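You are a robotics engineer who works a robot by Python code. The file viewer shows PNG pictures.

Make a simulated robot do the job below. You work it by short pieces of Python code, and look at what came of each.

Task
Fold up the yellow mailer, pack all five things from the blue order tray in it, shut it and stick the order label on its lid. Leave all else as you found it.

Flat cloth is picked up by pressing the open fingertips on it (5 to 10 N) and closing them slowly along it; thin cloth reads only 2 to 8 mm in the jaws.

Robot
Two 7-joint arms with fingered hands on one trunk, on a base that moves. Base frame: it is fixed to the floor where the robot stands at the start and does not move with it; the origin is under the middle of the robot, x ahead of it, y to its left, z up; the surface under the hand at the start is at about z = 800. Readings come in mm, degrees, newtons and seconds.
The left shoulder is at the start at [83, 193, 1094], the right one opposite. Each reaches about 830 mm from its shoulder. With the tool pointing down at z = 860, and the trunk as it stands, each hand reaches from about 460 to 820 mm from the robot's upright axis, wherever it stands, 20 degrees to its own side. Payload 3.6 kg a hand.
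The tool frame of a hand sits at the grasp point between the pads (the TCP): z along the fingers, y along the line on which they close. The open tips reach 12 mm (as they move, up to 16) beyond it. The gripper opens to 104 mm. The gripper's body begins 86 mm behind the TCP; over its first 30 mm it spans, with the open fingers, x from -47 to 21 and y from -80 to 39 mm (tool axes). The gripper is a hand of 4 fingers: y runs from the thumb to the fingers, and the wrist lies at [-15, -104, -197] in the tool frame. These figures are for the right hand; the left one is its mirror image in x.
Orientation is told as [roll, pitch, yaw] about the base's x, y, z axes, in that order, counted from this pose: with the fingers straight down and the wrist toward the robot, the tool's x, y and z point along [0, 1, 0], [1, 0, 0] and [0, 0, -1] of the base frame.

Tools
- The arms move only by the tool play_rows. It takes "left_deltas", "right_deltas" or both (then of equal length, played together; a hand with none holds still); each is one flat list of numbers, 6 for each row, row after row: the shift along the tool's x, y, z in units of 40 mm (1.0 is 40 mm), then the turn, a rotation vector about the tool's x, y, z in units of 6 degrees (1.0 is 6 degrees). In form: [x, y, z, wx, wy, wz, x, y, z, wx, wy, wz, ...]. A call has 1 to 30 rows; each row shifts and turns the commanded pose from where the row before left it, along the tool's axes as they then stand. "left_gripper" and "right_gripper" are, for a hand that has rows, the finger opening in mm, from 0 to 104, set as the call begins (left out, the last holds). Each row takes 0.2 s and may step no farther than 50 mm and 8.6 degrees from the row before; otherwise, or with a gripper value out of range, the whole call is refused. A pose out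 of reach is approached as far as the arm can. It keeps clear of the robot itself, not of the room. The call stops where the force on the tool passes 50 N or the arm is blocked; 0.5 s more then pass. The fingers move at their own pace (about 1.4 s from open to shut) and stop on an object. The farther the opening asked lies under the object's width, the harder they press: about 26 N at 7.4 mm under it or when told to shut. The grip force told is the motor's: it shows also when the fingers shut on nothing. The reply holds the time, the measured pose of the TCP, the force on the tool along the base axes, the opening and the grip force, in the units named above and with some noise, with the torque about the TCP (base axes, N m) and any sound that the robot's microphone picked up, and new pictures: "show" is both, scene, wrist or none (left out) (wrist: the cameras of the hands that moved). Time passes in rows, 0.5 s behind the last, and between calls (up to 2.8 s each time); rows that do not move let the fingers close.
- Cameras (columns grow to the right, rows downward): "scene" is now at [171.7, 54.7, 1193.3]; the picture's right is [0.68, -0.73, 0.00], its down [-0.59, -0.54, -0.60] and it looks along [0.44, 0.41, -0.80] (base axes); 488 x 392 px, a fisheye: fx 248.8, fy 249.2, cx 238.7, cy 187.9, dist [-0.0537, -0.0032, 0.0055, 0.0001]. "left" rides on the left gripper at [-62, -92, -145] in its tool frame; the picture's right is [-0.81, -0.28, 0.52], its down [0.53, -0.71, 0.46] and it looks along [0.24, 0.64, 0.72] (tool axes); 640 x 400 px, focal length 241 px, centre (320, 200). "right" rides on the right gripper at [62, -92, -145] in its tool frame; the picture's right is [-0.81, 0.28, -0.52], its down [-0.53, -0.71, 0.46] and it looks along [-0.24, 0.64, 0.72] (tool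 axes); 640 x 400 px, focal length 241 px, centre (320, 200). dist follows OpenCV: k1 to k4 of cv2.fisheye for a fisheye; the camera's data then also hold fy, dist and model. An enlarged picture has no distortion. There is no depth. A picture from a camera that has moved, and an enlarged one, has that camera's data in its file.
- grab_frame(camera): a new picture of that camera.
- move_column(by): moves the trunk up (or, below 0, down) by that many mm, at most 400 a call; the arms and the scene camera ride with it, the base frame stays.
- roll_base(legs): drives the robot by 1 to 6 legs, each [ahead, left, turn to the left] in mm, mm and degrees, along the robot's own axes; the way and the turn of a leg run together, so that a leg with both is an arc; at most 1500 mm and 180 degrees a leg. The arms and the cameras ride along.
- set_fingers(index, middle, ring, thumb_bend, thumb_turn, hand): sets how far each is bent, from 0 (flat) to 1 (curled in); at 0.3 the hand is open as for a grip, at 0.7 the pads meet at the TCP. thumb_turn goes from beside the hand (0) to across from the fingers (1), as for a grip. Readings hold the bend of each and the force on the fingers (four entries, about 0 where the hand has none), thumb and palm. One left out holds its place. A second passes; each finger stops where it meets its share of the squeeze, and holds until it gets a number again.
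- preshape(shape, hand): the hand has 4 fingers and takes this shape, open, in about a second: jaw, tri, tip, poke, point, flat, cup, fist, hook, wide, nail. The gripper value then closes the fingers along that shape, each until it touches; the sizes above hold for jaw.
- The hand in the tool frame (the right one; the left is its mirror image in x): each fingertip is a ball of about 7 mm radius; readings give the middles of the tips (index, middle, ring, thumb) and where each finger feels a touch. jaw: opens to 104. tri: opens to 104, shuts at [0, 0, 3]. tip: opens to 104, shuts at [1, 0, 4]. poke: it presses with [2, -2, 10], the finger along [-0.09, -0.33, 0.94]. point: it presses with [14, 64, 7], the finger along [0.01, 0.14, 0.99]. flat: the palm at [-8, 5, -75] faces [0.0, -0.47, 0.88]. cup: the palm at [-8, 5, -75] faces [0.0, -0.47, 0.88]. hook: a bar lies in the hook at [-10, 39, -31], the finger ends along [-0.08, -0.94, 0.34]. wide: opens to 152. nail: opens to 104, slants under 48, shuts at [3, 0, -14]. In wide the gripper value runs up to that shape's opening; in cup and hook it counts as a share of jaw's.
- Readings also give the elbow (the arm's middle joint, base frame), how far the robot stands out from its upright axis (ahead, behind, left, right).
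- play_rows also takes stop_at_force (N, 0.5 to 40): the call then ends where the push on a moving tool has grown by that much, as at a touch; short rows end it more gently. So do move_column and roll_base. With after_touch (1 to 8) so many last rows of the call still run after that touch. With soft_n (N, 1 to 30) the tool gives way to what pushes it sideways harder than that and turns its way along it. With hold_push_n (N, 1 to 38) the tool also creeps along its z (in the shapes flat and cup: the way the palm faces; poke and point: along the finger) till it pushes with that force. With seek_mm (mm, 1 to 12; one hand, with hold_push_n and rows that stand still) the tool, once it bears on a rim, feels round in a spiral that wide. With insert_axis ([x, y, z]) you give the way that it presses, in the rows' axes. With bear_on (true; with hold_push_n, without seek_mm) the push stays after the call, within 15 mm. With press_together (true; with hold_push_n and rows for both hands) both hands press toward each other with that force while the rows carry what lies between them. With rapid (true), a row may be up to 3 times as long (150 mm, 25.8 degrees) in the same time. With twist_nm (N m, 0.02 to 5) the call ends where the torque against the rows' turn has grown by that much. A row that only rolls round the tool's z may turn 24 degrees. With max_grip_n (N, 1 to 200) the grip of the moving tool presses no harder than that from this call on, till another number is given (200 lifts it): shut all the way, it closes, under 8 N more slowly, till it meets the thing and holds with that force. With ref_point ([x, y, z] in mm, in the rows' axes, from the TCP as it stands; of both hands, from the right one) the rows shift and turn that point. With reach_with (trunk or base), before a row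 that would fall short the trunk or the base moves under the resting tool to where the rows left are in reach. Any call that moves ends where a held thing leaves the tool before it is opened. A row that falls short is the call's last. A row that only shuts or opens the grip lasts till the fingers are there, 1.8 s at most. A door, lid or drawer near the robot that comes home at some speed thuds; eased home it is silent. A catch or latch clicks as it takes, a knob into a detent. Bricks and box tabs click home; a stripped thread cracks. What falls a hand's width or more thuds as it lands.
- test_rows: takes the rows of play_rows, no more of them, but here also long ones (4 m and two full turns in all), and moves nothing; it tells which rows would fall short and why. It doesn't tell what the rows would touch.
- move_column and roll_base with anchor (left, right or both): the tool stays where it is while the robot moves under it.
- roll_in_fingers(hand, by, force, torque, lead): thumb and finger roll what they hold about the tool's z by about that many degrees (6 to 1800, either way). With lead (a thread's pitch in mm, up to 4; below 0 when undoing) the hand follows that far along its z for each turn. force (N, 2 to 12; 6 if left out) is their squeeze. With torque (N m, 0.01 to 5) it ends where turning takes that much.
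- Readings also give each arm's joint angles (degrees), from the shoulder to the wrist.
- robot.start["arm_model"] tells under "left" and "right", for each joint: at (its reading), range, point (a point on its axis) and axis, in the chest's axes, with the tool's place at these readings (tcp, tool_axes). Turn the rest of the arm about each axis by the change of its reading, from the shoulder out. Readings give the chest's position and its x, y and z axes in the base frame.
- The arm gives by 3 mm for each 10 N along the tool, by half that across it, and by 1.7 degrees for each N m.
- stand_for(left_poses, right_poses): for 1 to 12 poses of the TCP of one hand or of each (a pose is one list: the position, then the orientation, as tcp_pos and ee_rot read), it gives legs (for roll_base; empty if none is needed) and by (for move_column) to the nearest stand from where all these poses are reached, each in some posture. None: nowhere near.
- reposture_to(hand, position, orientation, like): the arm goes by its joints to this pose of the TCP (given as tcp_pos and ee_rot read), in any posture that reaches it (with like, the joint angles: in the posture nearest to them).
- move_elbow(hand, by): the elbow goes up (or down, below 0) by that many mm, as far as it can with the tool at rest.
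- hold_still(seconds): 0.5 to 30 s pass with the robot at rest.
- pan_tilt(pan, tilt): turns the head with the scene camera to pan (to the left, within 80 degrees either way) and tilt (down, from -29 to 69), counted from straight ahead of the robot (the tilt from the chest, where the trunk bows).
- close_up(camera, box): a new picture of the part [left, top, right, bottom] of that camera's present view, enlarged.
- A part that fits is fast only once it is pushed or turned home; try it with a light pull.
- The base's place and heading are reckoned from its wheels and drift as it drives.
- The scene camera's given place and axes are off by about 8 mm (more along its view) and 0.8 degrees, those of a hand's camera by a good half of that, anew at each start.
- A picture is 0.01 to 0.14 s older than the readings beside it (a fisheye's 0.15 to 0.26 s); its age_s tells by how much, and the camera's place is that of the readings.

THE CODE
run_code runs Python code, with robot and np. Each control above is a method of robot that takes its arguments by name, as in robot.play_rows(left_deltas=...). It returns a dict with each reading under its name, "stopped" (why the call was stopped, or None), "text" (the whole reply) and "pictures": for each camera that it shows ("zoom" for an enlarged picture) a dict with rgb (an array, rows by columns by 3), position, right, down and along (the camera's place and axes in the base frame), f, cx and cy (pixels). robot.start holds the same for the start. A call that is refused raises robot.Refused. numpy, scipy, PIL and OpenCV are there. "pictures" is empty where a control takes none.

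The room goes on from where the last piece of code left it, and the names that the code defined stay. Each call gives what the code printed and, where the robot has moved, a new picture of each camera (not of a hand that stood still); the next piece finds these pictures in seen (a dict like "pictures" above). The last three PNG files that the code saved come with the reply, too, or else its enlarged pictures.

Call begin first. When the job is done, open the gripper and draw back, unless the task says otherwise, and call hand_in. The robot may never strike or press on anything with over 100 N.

Request:
begin()

```text
The code runs in /workdir/runs/start0.
clock: 0.0
left_tcp_pos: [345.8, 410.7, 1018.9]
left_ee_rot: [0.0, 0.0, 0.0]
left_force: [1.2, 0.3, 0.8]
left_torque: [-0.03, -0.02, 0.03]
left_grip_width: 103.8
left_grasp_force: 0.1
left_shape: jaw
left_bend: [0.3, 0.3, 0.3, 0.3, 0.97]
left_finger forces: [0.0, 0.0, 0.1, 0.0, 0.0, 0.0]
left_fingertips: [[-6.9, 58.4, 2.9], [10.5, 58.8, 4.0], [28.4, 59.6, -0.3], [-0.3, -59.0, 2.1]]
left_joint angles: [20.0, 65.7, 61.6, 129.9, 83.7, -106.6, 18.7]
left_elbow: [71.1, 486.1, 987.8]
right_tcp_pos: [469.7, 27.5, 1013.3]
right_ee_rot: [0.0, 0.0, 0.0]
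right_force: [0.4, 0.4, 0.3]
right_torque: [0.02, -0.02, 0.02]
right_grip_width: 103.6
right_grasp_force: 0.1
right_shape: jaw
right_bend: [0.3, 0.3, 0.3, 0.3, 0.97]
right_finger forces: [0.1, 0.0, 0.0, 0.1, 0.1, 0.0]
right_fingertips: [[5.7, 58.0, 2.2], [-11.5, 59.4, 4.5], [-27.5, 59.1, 0.0], [0.4, -58.6, 1.5]]
right_joint angles: [120.7, 15.7, -64.9, 116.2, 58.6, -115.2, 84.8]
right_elbow: [390.3, -253.4, 1095.3]
trunk travel left (down, up): [-325.0, 211.0]
robot x, y, heading: [-1.3, 2.8, -0.0]
stands out: [545.0, 279.0, 554.0, 318.0]
chest position: [65.8, -0.0, 1104.8]
chest axes: [[0.8388, 0.0, -0.5444], [0.0, 1.0, 0.0], [0.5444, 0.0, 0.8388]]
head pan, tilt: [42.8, 53.0]
at 0 s; pictures: scene, right, left
```

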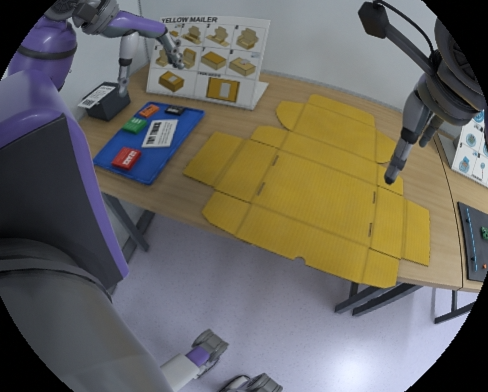

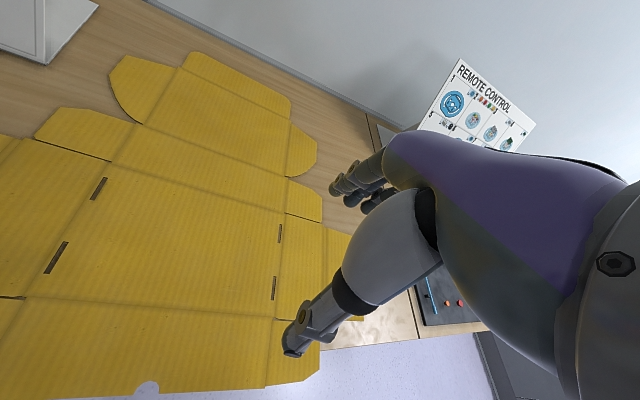

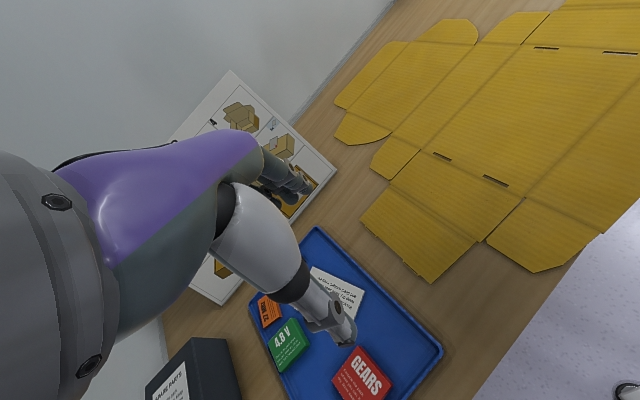

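```python
import numpy as np, cv2
from PIL import Image
print(robot.start.keys())
for k,v in robot.start['pictures'].items():
    print(k,{a:(b if a!='rgb' else b.shape) for a,b in v.items()})
print(robot.start['arm_model'])
r=robot.close_up(camera='scene',box=[140,5,280,115])
Image.fromarray(r['pictures']['zoom']['rgb']).save('a.png')
r=robot.close_up(camera='scene',box=[70,75,220,195])
Image.fromarray(r['pictures']['zoom']['rgb']).save('b.png')
print({a:(b if a!='rgb' else b.shape) for a,b in r['pictures']['zoom'].items()})
print(r.keys())
```

```text
dict_keys(['stopped', 'text', 'clock', 'left_tcp_pos', 'left_ee_rot', 'left_force', 'left_torque', 'left_grip_width', 'left_grasp_force', 'left_shape', 'left_bend', 'left_finger forces', 'left_fingertips', 'left_joint angles', 'left_elbow', 'right_tcp_pos', 'right_ee_rot', 'right_force', 'right_torque', 'right_grip_width', 'right_grasp_force', 'right_shape', 'right_bend', 'right_finger forces', 'right_fingertips', 'right_joint angles', 'right_elbow', 'trunk travel left (down, up)', 'robot x, y, heading', 'stands out', 'chest position', 'chest axes', 'head pan, tilt', 'pictures', 'arm_model'])
scene {'position': array([ 171.7,   54.7, 1193.3]), 'right': array([ 0.6797, -0.7335,  0.    ]), 'down': array([-0.5857, -0.5427, -0.6021]), 'along': array([ 0.4416,  0.4092, -0.7984]), 'f': 248.8, 'cx': 238.7, 'cy': 187.9, 'fy': 249.2, 'dist': array([-0.0537, -0.0032,  0.0055,  0.0001]), 'model': 'fisheye', 'age_s': 0.209, 'rgb': (392, 488, 3)}
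right {'position': array([ 379.3,   89.1, 1158.1]), 'right': array([ 0.2748, -0.8102,  0.5179]), 'down': array([-0.7126, -0.5332, -0.456 ]), 'along': array([ 0.6455, -0.2437, -0.7238]), 'f': 240.8, 'cx': 320.0, 'cy': 200.0, 'age_s': 0.052, 'rgb': (400, 640, 3)}
left {'position': array([ 255.1,  349.4, 1162.1]), 'right': array([-0.2752, -0.8111, -0.5162]), 'down': array([-0.7135,  0.5321, -0.4557]), 'along': array([ 0.6444,  0.2428, -0.7251]), 'f': 240.8, 'cx': 320.0, 'cy': 200.0, 'age_s': 0.053, 'rgb': (400, 640, 3)}
{'left': {'at': [19.96, 65.75, 61.62, 129.89, 83.69, -106.57, 18.72], 'range': [[-66.0, 170.0], [-23.0, 147.0], [-147.0, 147.0], [2.0, 144.0], [-164.0, 164.0], [-115.0, 115.0], [-172.0, 172.0]], 'point': [[20.0, 124.6, 0.0], [20.0, 192.6, 0.0], [33.1, 278.0, -36.1], [68.8, 487.6, -93.7], [79.1, 486.4, 2.4], [87.5, 426.2, 188.5], [139.2, 426.2, 169.7]], 'axis': [[0.0, -1.0, 0.0], [0.9399, 0.0, 0.3413], [-0.1402, -0.9118, 0.3861], [0.9749, -0.1952, -0.1071], [-0.0428, 0.3075, -0.9506], [-0.1101, -0.9471, -0.3014], [-0.9395, 0.0003, 0.3424]], 'slides': [False, False, False, False, False, False, False], 'tcp': [282.5, 411.2, 79.9], 'tool_axes': [[0.0002, 1.0, -0.0002], [0.8389, -0.0001, 0.5443], [0.5443, -0.0003, -0.8389]]}, 'right': {'at': [120.66, 15.65, -64.85, 116.17, 58.64, -115.16, 84.75], 'range': [[-66.0, 170.0], [-23.0, 147.0], [-147.0, 147.0], [2.0, 144.0], [-164.0, 164.0], [-115.0, 115.0], [-172.0, 172.0]], 'point': [[20.0, -124.6, 0.0], [20.0, -192.6, 0.0], [97.5, -217.9, 46.0], [278.3, -251.4, 167.5], [265.6, -164.2, 207.2], [192.9, 12.3, 251.0], [244.6, 12.3, 232.1]], 'axis': [[0.0, -1.0, 0.0], [0.5099, 0.0, -0.8602], [0.8283, -0.2698, 0.491], [-0.5602, -0.4092, 0.7202], [-0.3712, 0.9013, 0.2234], [0.3409, -0.0915, 0.9356], [0.9396, 0.0, -0.3423]],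 'slides': [False, False, False, False, False, False, False], 'tcp': [387.9, 27.4, 142.4], 'tool_axes': [[0.0, 1.0, 0.0], [0.8388, 0.0, 0.5444], [0.5444, 0.0, -0.8388]]}}
{'position': array([ 171.7,   54.7, 1193.3]), 'right': array([ 0.6797, -0.7335,  0.    ]), 'down': array([-0.5857, -0.5427, -0.6021]), 'along': array([ 0.4416,  0.4092, -0.7984]), 'f': 562.7, 'cx': 530.1, 'cy': 411.0, 'age_s': 0.209, 'rgb': (488, 488, 3)}
dict_keys(['stopped', 'text', '2.26 times; it has an f, cx and cy of its own', 'pictures'])
at 0 s; pictures: a.png, b.png
```

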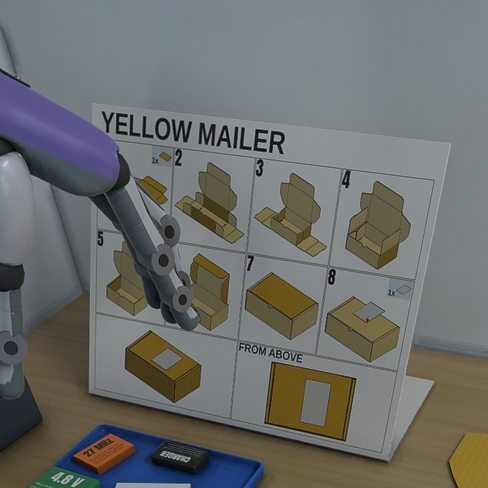

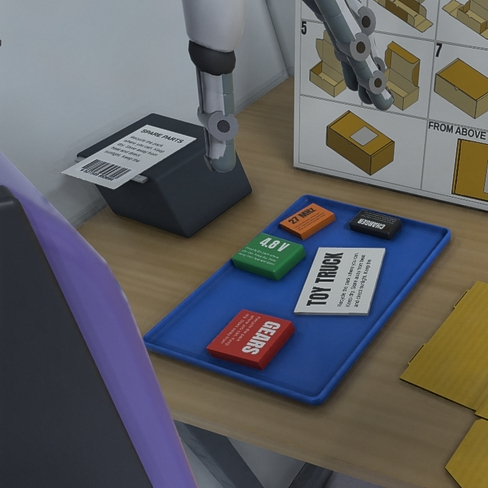

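```python
from scipy.spatial.transform import Rotation as Rot, Slerp
np.set_printoptions(precision=1,suppress=True)
R0=np.array([[0,1,0],[1,0,0],[0,0,-1.]]).T
def rpy2R(rpy): return Rot.from_euler('xyz',rpy,degrees=True).as_matrix()@R0
def R2rpy(R): return Rot.from_matrix(R@R0.T).as_euler('xyz',degrees=True)
S={'last':robot.start}
def upd(r):
    if 'left_tcp_pos' in r or 'right_tcp_pos' in r:
        d=dict(S['last']); d.update(r); S['last']=d
    return r
def pose(h):
    r=S['last']; return np.array(r[h+'_tcp_pos'],float), rpy2R(r[h+'_ee_rot'])
def ray(pic,u,v):
    if pic.get('model')=='fisheye':
        K=np.array([[pic['f'],0,pic['cx']],[0,pic['fy'],pic['cy']],[0,0,1]])
        p=cv2.fisheye.undistortPoints(np.array([[[u,v]]],float),K,np.array(pic['dist'],float))[0,0]
        x,y=p
    else:
        x=(u-pic['cx'])/pic['f']; y=(v-pic['cy'])/pic['f']
    d=pic['along']+x*pic['right']+y*pic['down']
    return np.array(pic['position'],float), d/np.linalg.norm(d)
def onz(pic,u,v,z=800):
    o,d=ray(pic,u,v); return o+d*(z-o[2])/d[2]
def proj(pic,P):
    P=np.atleast_2d(P).astype(float)-pic['position']
    x=P@pic['right']; y=P@pic['down']; z=P@pic['along']
    if pic.get('model')=='fisheye':
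        r=np.hypot(x,y); th=np.arctan2(r,z); k=pic['dist']
        td=th*(1+k[0]*th**2+k[1]*th**4+k[2]*th**6+k[3]*th**8)
        s=td/np.maximum(r,1e-9)
        return np.c_[pic['cx']+pic['f']*x*s, pic['cy']+pic['fy']*y*s]
    return np.c_[pic['cx']+pic['f']*x/z, pic['cy']+pic['f']*y/z]
def tri(obs):
    A=np.zeros((3,3));b=np.zeros(3)
    for pic,u,v in obs:
        o,d=ray(pic,u,v); M=np.eye(3)-np.outer(d,d); A+=M;b+=M@o
    P=np.linalg.solve(A,b)
    return P,[float(np.linalg.norm(np.cross(P-ray(p,u,v)[0],ray(p,u,v)[1]))) for p,u,v in obs]
def zoom(cam,box,name=None,scale=1):
    r=robot.close_up(camera=cam,box=[int(b) for b in box]); p=r['pictures']['zoom']
    if name:
        im=Image.fromarray(p['rgb'])
        if scale!=1: im=im.resize((int(im.width*scale),int(im.height*scale)),Image.LANCZOS)
        im.save(name)
    return p
zoom('scene',[190,25,240,75],'a.png',2)
zoom('scene',[220,30,270,80],'b.png',2)
zoom('scene',[150,55,250,115],'c.png',2)
```

```text
at 0 s; pictures: a.png, b.png, c.png
```

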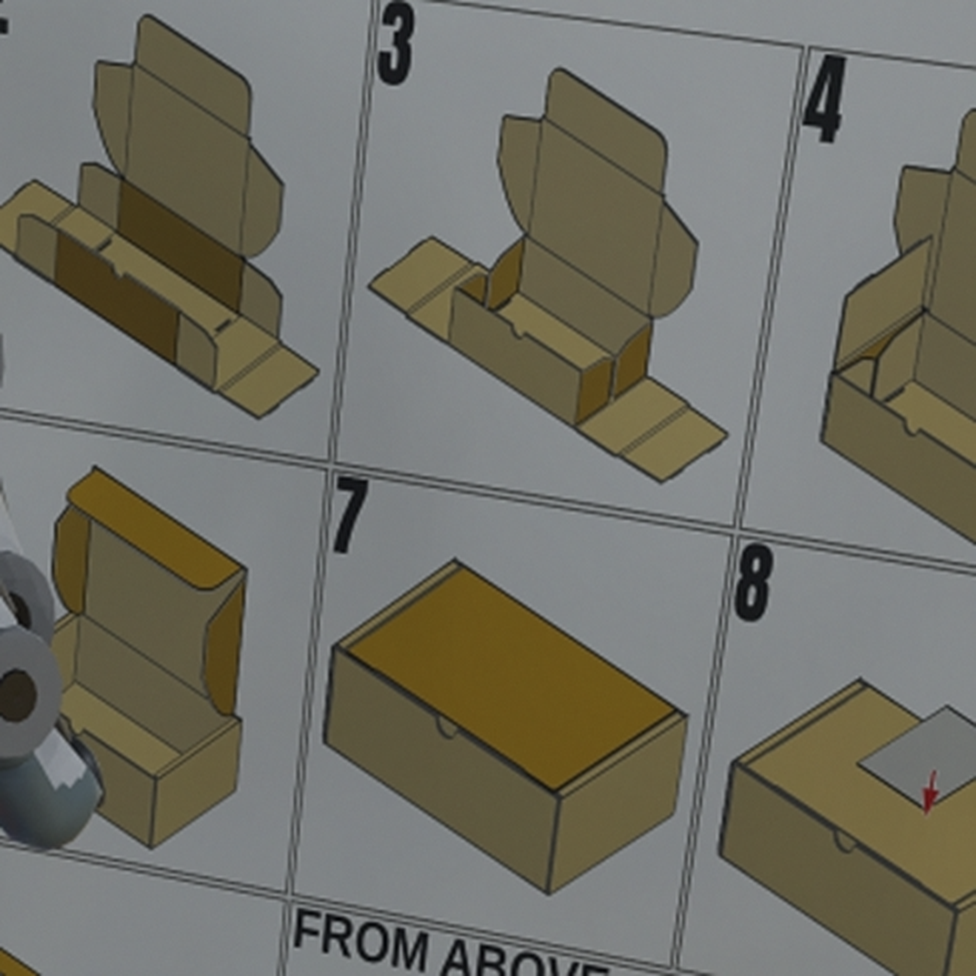

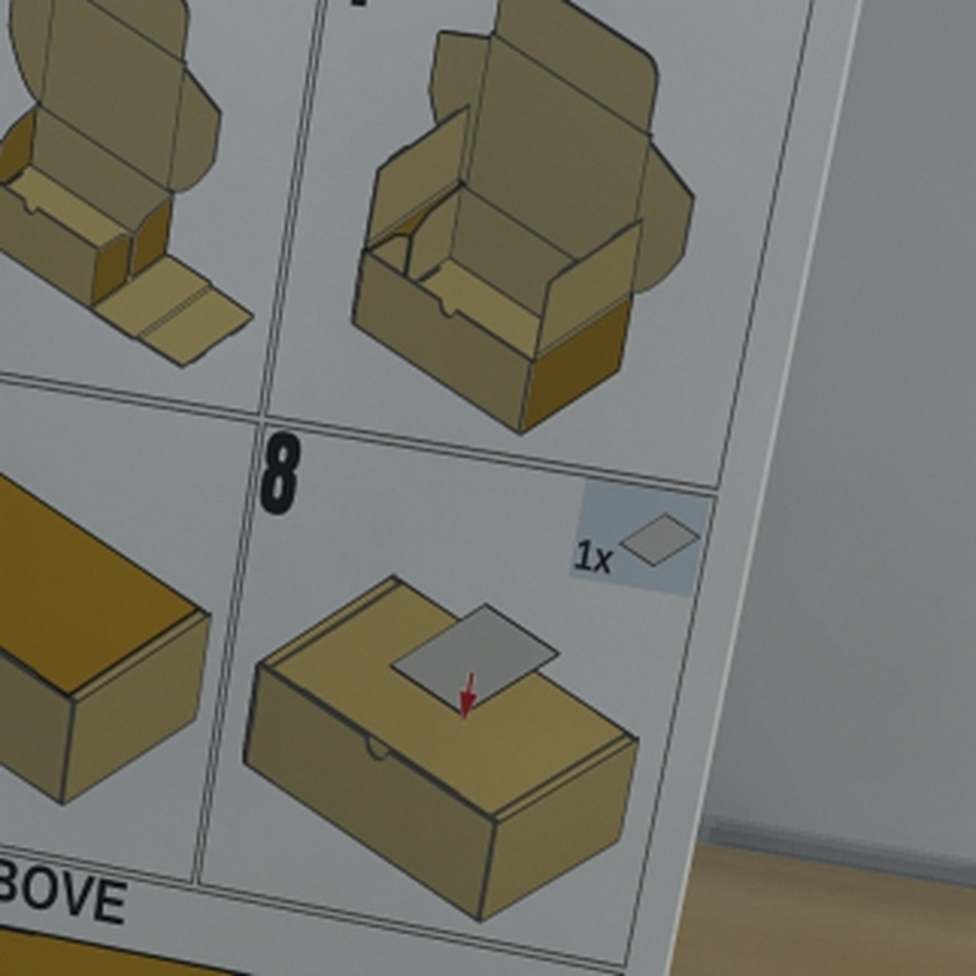

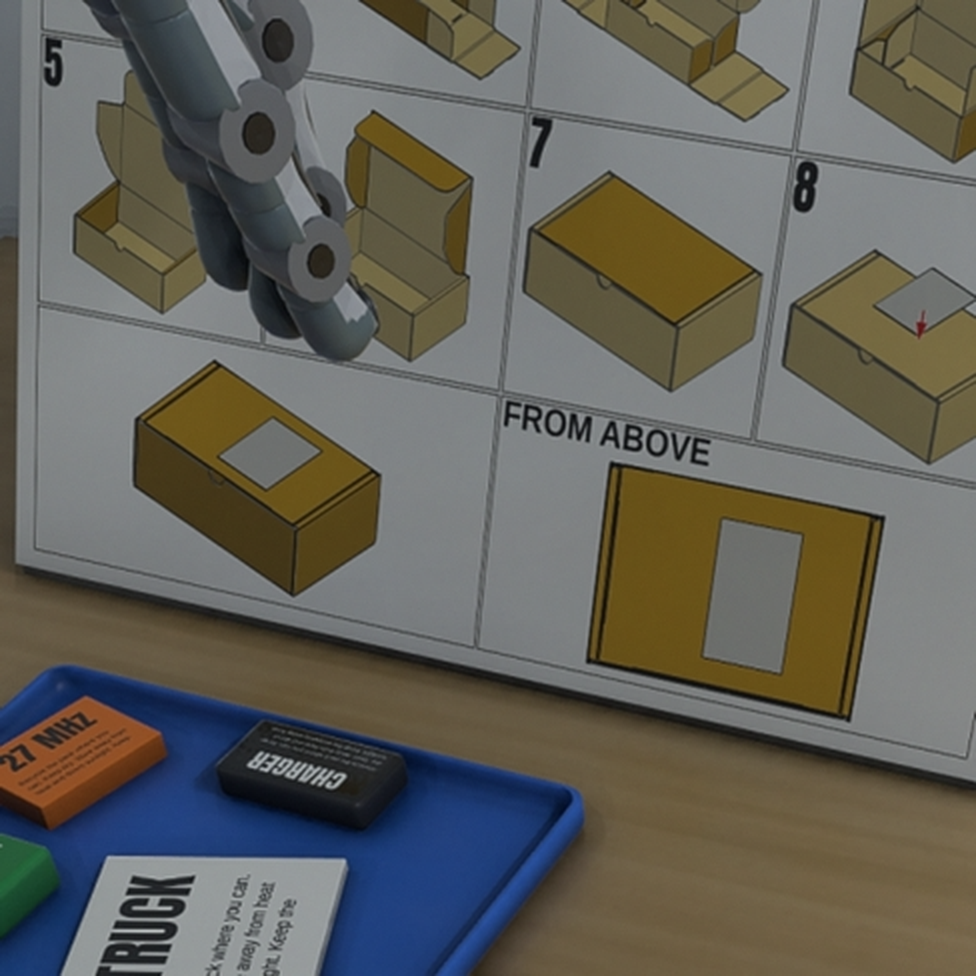

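```python
from PIL import ImageDraw
def topdown(pic,z=800,xr=(250,850),yr=(-300,400),s=1.5,name=None,grid=50):
    W=int((yr[1]-yr[0])*s);H=int((xr[1]-xr[0])*s)
    jj,ii=np.meshgrid(np.arange(W),np.arange(H))
    X=xr[1]-ii/s;Y=yr[1]-jj/s
    P=np.c_[X.ravel(),Y.ravel(),np.full(X.size,z)]
    uv=proj(pic,P).astype(np.float32)
    bad=((P-pic['position'])@pic['along'])<=0
    uv[bad]=-10
    im=cv2.remap(pic['rgb'],uv[:,0].reshape(H,W),uv[:,1].reshape(H,W),cv2.INTER_CUBIC)
    im=Image.fromarray(im)
    if grid:
        d=ImageDraw.Draw(im)
        for x in range(int(np.ceil(xr[0]/grid)*grid),xr[1]+1,grid):
            for y in range(int(np.ceil(yr[0]/grid)*grid),yr[1]+1,grid):
                u,v=(yr[1]-y)*s,(xr[1]-x)*s
                d.line([u-3,v,u+3,v],fill='red');d.line([u,v-3,u,v+3],fill='red')
            d.text((0,(xr[1]-x)*s),str(x),fill='red')
        for y in range(int(np.ceil(yr[0]/grid)*grid),yr[1]+1,grid):
            d.text(((yr[1]-y)*s,0),str(y),fill='red')
    if name: im.save(name)
    return im
P0=robot.start['pictures']
topdown(P0['scene'],name='a.png',yr=(-250,650),xr=(200,850),s=1.3)
topdown(P0['right'],name='b.png',yr=(-250,650),xr=(200,850),s=1.3)
topdown(P0['left'],name='c.png',yr=(-250,650),xr=(200,850),s=1.3)
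```

```text
at 0 s; pictures: a.png, b.png, c.png
```

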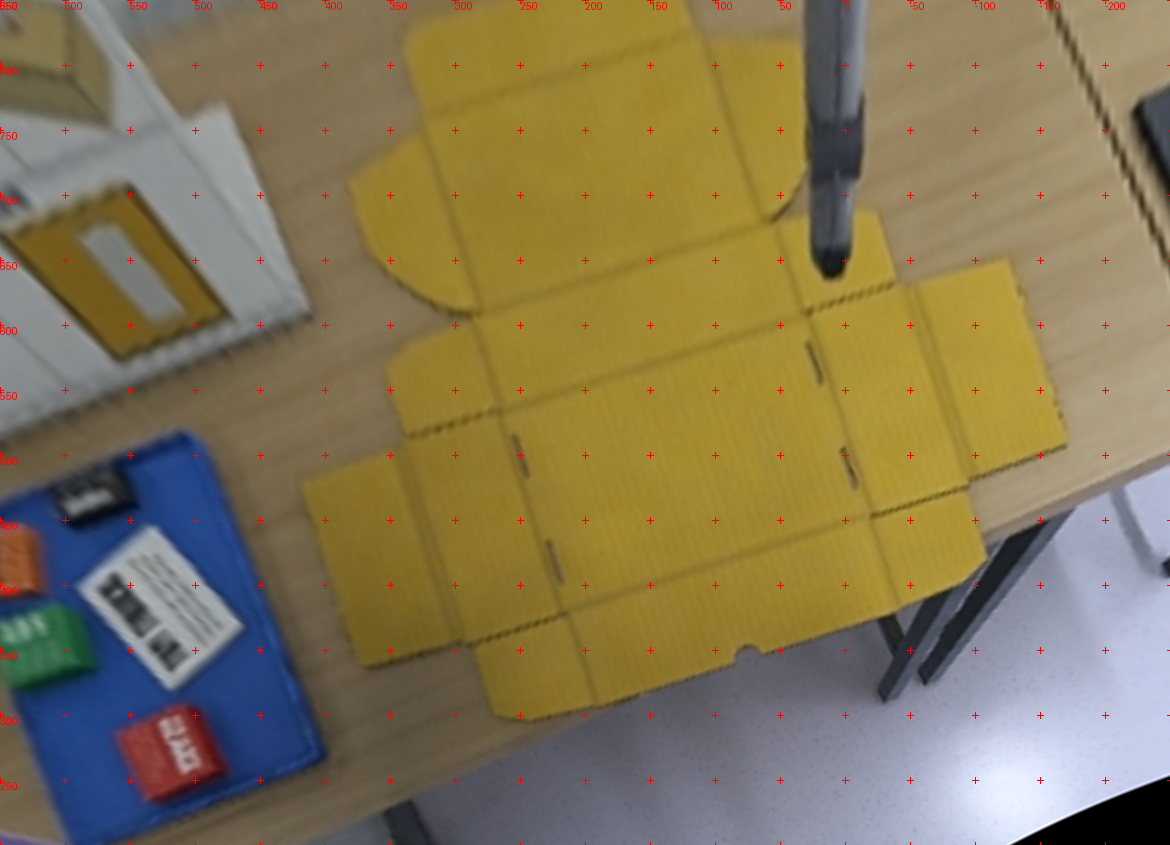

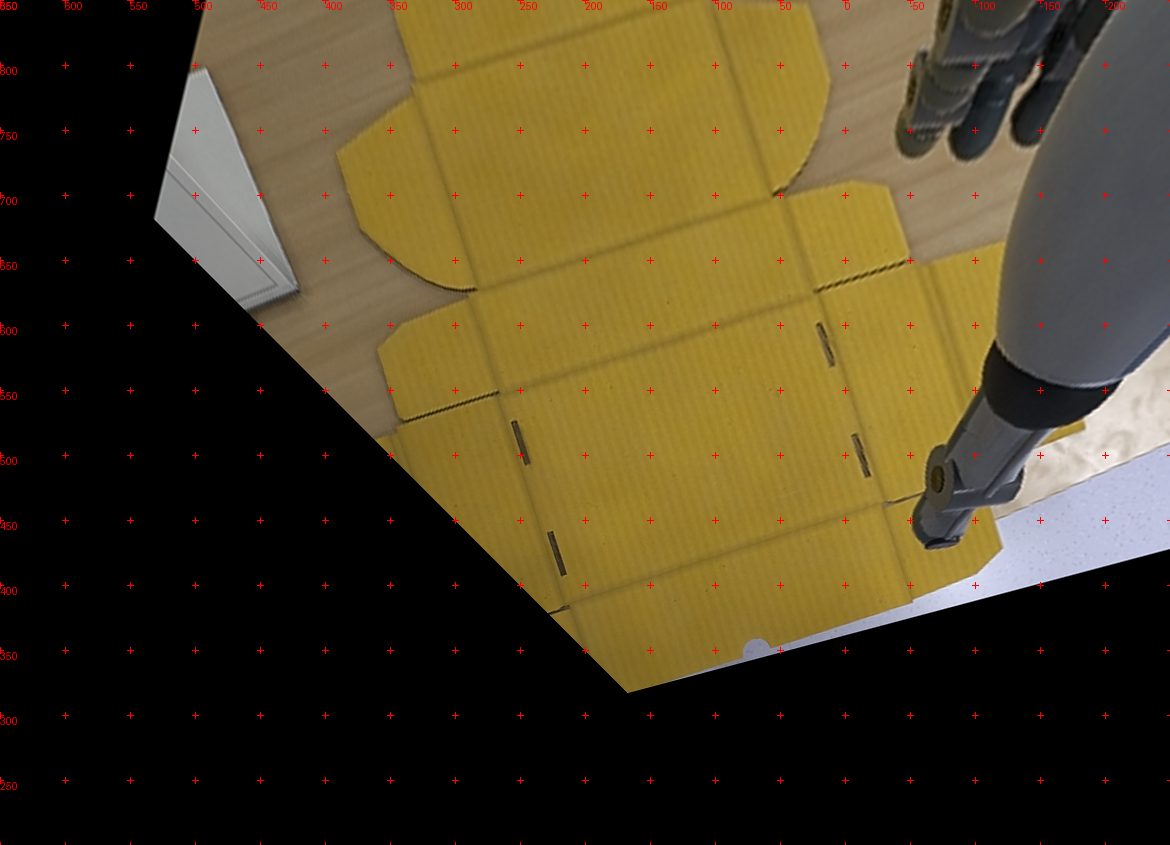

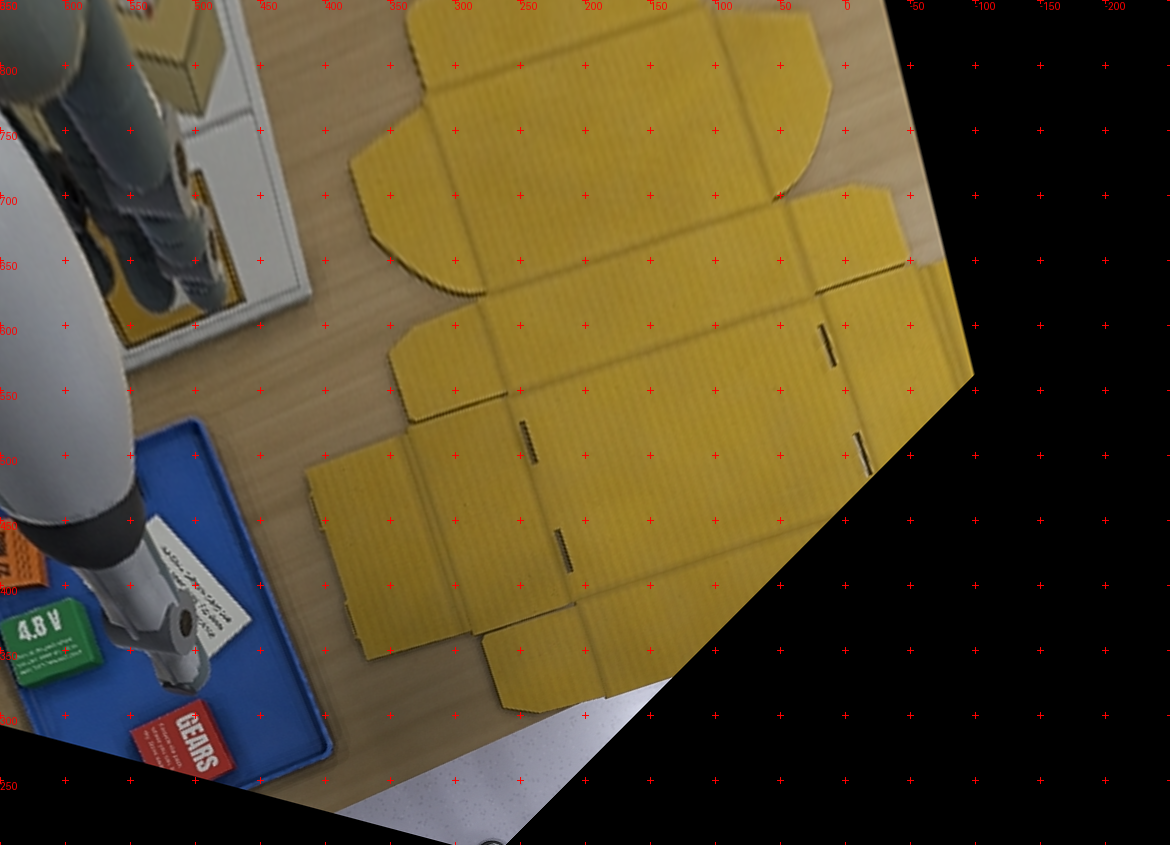

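```python
ims=[]
PS={}
for p,t in [(15,50),(-25,45),(70,35),(15,15)]:
    r=upd(robot.pan_tilt(pan=p,tilt=t)); PS[(p,t)]=r['pictures']['scene']; ims.append(r['pictures']['scene']['rgb'])
print(r['text'])
Image.fromarray(np.vstack([np.hstack(ims[:2]),np.hstack(ims[2:])])).resize((1464,1176),Image.LANCZOS).save('a.png')
r=upd(robot.pan_tilt(pan=15,tilt=50))
```

```text
clock: 6.5
left_tcp_pos: [345.8, 410.7, 1018.9]
left_ee_rot: [0.0, 0.0, 0.0]
left_force: [0.0, 0.1, -0.3]
left_torque: [-0.02, -0.02, -0.01]
left_grip_width: 103.8
left_grasp_force: 0.1
left_shape: jaw
left_bend: [0.3, 0.3, 0.3, 0.3, 0.97]
left_finger forces: [0.0, 0.0, 0.1, 0.0, 0.0, 0.1]
left_fingertips: [[-6.9, 58.4, 2.9], [10.5, 58.8, 4.0], [28.4, 59.6, -0.3], [-0.3, -59.0, 2.1]]
left_joint angles: [20.0, 65.7, 61.6, 129.9, 83.7, -106.6, 18.7]
left_elbow: [71.1, 486.1, 987.8]
right_tcp_pos: [469.7, 27.5, 1013.3]
right_ee_rot: [0.0, 0.0, 0.0]
right_force: [0.1, -0.8, 0.0]
right_torque: [0.02, -0.01, 0.0]
right_grip_width: 103.6
right_grasp_force: 0.1
right_shape: jaw
right_bend: [0.3, 0.3, 0.3, 0.3, 0.97]
right_finger forces: [0.0, 0.0, 0.1, 0.0, 0.0, 0.0]
right_fingertips: [[5.7, 58.0, 2.2], [-11.5, 59.4, 4.5], [-27.5, 59.1, 0.0], [0.4, -58.6, 1.5]]
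right_joint angles: [120.7, 15.7, -64.9, 116.2, 58.6, -115.2, 84.8]
right_elbow: [390.3, -253.4, 1095.3]
trunk travel left (down, up): [-325.0, 211.0]
robot x, y, heading: [-1.3, 2.8, -0.0]
stands out: [545.0, 279.0, 554.0, 318.0]
chest position: [65.8, -0.0, 1104.8]
chest axes: [[0.8388, 0.0, -0.5444], [0.0, 1.0, 0.0], [0.5444, 0.0, 0.8388]]
head pan, tilt: [15.1, 15.0]
at 8 s; pictures: scene, a.png
```

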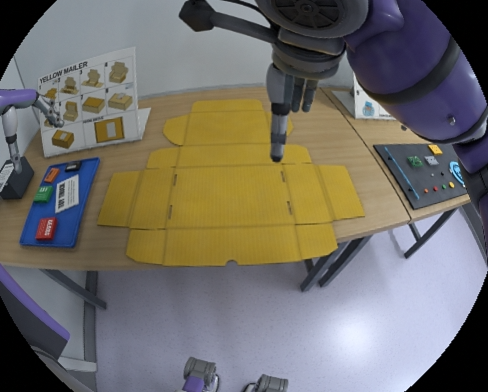

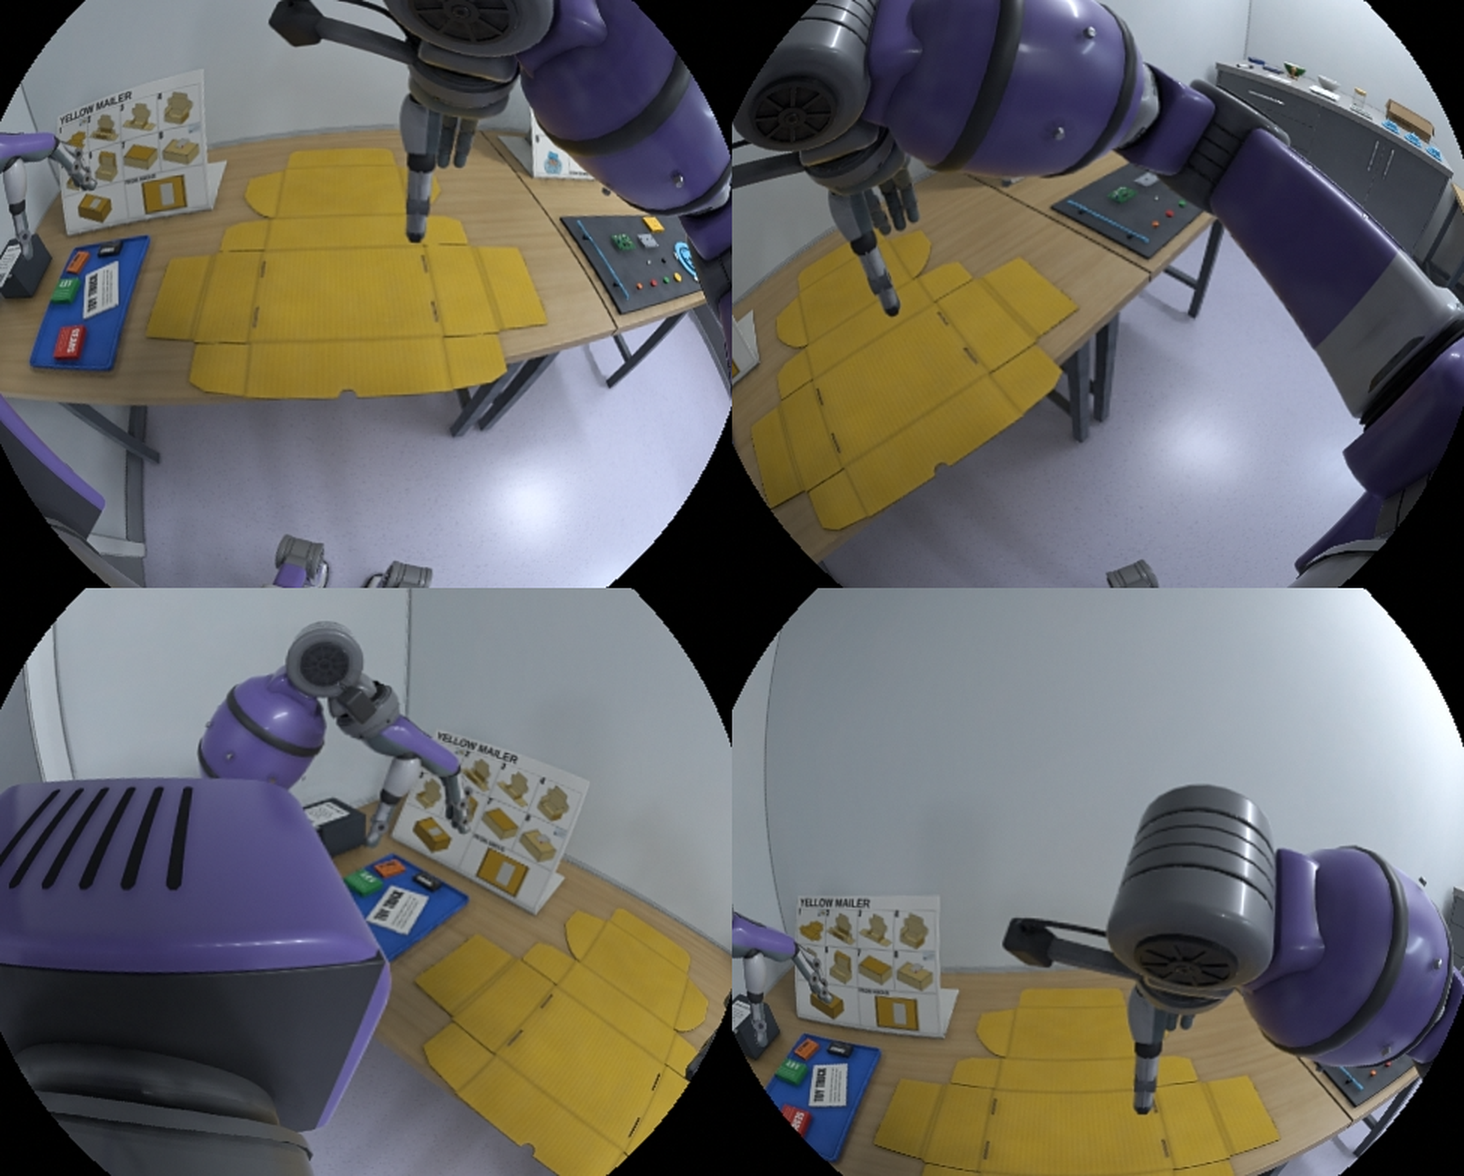

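```python
zoom('scene',[35,50,105,120],'a.png',2)
zoom('scene',[90,140,200,270],'b.png',2)
zoom('scene',[260,140,380,260],'c.png',2)
```

```text
at 8 s; pictures: a.png, b.png, c.png
```

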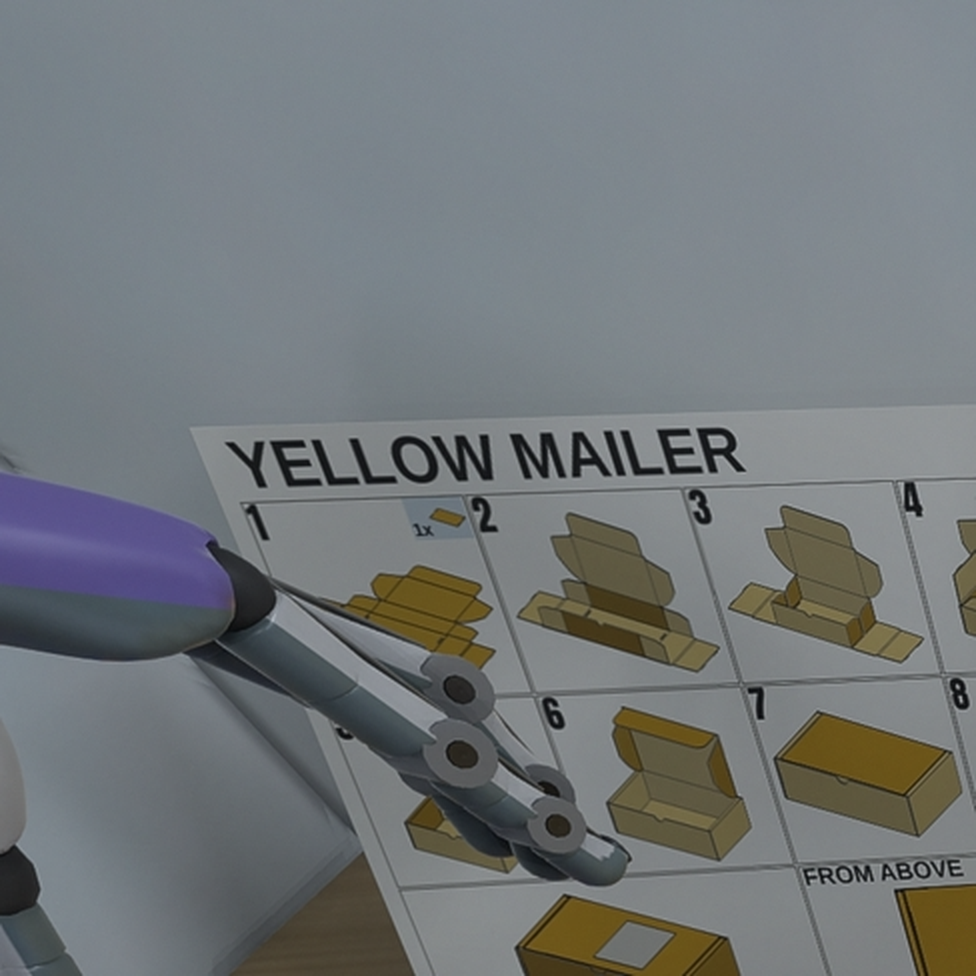

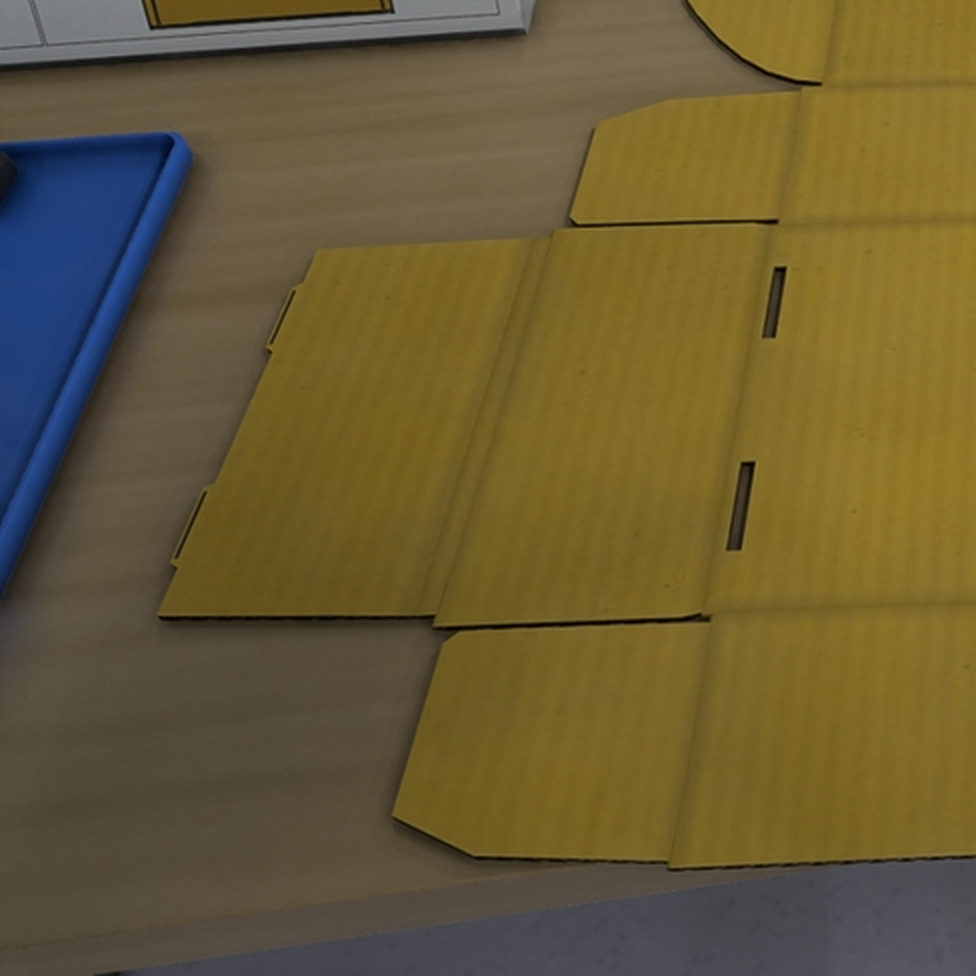

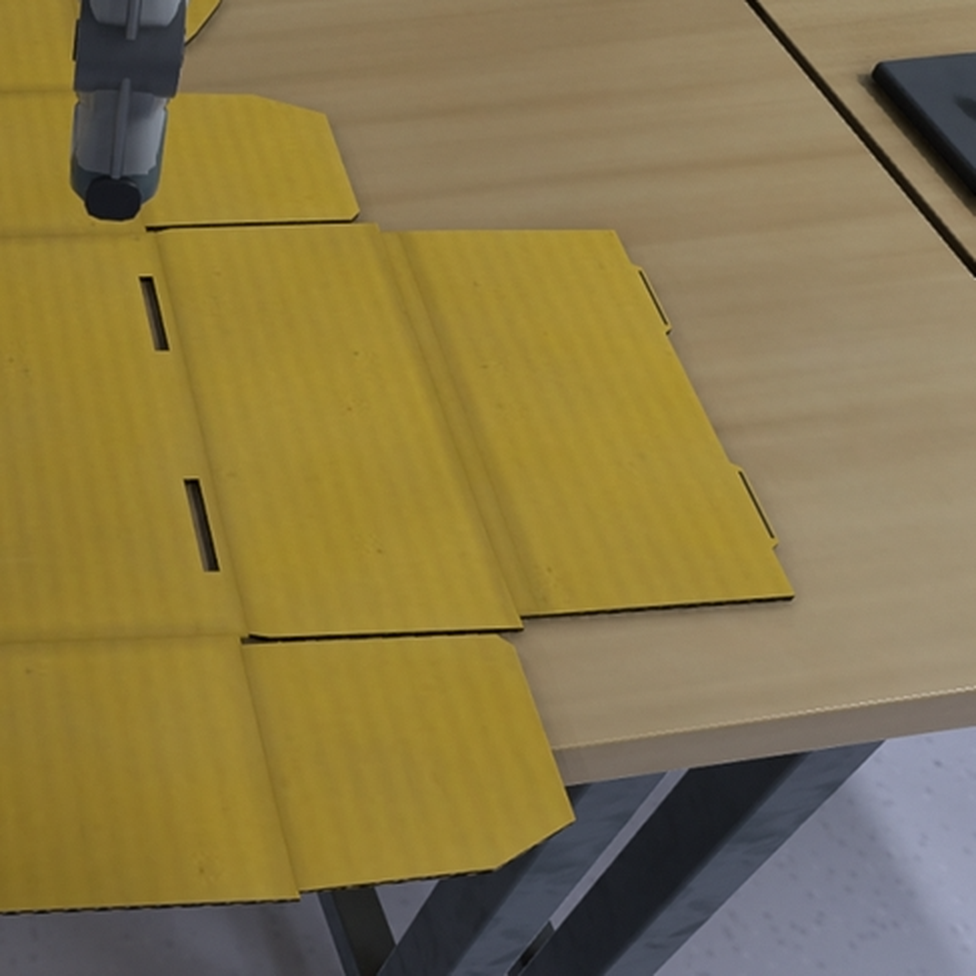

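```python
CMD={h:pose(h) for h in ('left','right')}
def sync(h=None):
    for k in ([h] if h else ('left','right')): CMD[k]=pose(k)
def brief(r,hs=('left','right')):
    out=[]
    if r.get('stopped'): out.append('STOPPED: %s'%r['stopped'])
    for h in hs:
        if h+'_tcp_pos' in r:
            out.append('%s p=%s rpy=%s F=%s T=%s w=%s gf=%s ff=%s'%(h[0].upper(),r[h+'_tcp_pos'],r[h+'_ee_rot'],r[h+'_force'],r[h+'_torque'],r[h+'_grip_width'],r[h+'_grasp_force'],r.get(h+'_finger forces')))
    known=('clock','left_','right_','trunk','robot x','stands','chest','head pan')
    for l in r['text'].split('\n'):
        if l.strip() and not l.startswith(known): out.append('  >> '+l)
    print('\n'.join(out))
r=upd(robot.move_column(by=150)); print(r['text'])
r=upd(robot.roll_base(legs=[[-30,-50,17.5]])); print(r['text']); sync()
r=upd(robot.pan_tilt(pan=0,tilt=55))
```

```text
clock: 10.3
left_tcp_pos: [347.1, 411.8, 1167.5]
left_ee_rot: [-0.1, 0.1, 0.0]
left_force: [0.4, -0.3, -0.6]
left_torque: [-0.02, -0.05, -0.01]
left_grip_width: 103.8
left_grasp_force: 0.0
left_shape: jaw
left_bend: [0.3, 0.3, 0.3, 0.3, 0.97]
left_finger forces: [0.0, 0.0, 0.0, 0.0, 0.0, 0.0]
left_fingertips: [[-6.9, 58.4, 2.9], [10.5, 58.8, 4.0], [28.4, 59.6, -0.3], [-0.3, -59.0, 2.1]]
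left_joint angles: [19.5, 66.5, 46.1, 125.7, 78.3, -105.7, 18.4]
left_elbow: [65.3, 489.5, 1143.7]
right_tcp_pos: [469.7, 26.7, 1161.6]
right_ee_rot: [-0.1, 0.1, 0.0]
right_force: [-0.1, 0.2, -0.2]
right_torque: [0.02, -0.01, 0.01]
right_grip_width: 103.6
right_grasp_force: 0.2
right_shape: jaw
right_bend: [0.3, 0.3, 0.3, 0.3, 0.97]
right_finger forces: [0.0, 0.0, 0.0, 0.1, 0.0, 0.0]
right_fingertips: [[5.7, 58.0, 2.2], [-11.5, 59.4, 4.5], [-27.5, 59.1, 0.0], [0.4, -58.6, 1.5]]
right_joint angles: [102.2, 13.7, -60.6, 109.6, 50.8, -115.0, 75.1]
right_elbow: [355.2, -239.8, 1220.9]
trunk travel left (down, up): [-475.0, 61.0]
robot x, y, heading: [-1.3, 2.8, -0.0]
stands out: [546.0, 260.0, 556.0, 307.0]
chest position: [29.2, 0.2, 1255.2]
chest axes: [[0.9405, 0.0, -0.3397], [0.0, 1.0, 0.0], [0.3397, 0.0, 0.9405]]
head pan, tilt: [15.1, 50.0]
clock: 12.0
left_tcp_pos: [180.5, 443.8, 1169.4]
left_ee_rot: [0.1, 0.0, 18.1]
left_force: [0.1, -0.3, -0.8]
left_torque: [0.02, -0.03, -0.01]
left_grip_width: 103.8
left_grasp_force: 0.1
left_shape: jaw
left_bend: [0.3, 0.3, 0.3, 0.3, 0.97]
left_finger forces: [0.0, 0.0, 0.1, 0.1, 0.0, 0.0]
left_fingertips: [[-6.9, 58.4, 2.9], [10.5, 58.8, 4.0], [28.4, 59.6, -0.3], [-0.3, -59.0, 2.1]]
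left_joint angles: [19.5, 66.6, 46.1, 125.7, 78.3, -105.7, 18.4]
left_elbow: [-108.8, 430.8, 1143.1]
right_tcp_pos: [414.9, 115.5, 1163.3]
right_ee_rot: [0.0, 0.0, 18.0]
right_force: [-0.4, -0.3, -0.7]
right_torque: [0.0, 0.02, 0.0]
right_grip_width: 103.6
right_grasp_force: 0.0
right_shape: jaw
right_bend: [0.3, 0.3, 0.3, 0.3, 0.97]
right_finger forces: [0.0, 0.0, 0.0, 0.1, 0.0, 0.0]
right_fingertips: [[5.7, 58.0, 2.2], [-11.5, 59.4, 4.5], [-27.5, 59.1, 0.0], [0.4, -58.6, 1.5]]
right_joint angles: [102.4, 13.7, -60.5, 109.6, 50.8, -115.0, 75.2]
right_elbow: [388.9, -175.1, 1220.3]
trunk travel left (down, up): [-474.0, 62.0]
robot x, y, heading: [-20.9, -55.4, 18.2]
stands out: [545.0, 260.0, 556.0, 307.0]
chest position: [3.6, -45.0, 1255.3]
chest axes: [[0.8948, 0.2903, -0.3392], [-0.3085, 0.9512, 0.0002], [0.3228, 0.1045, 0.9407]]
head pan, tilt: [15.1, 50.0]
at 13 s; pictures: scene, right, left
```

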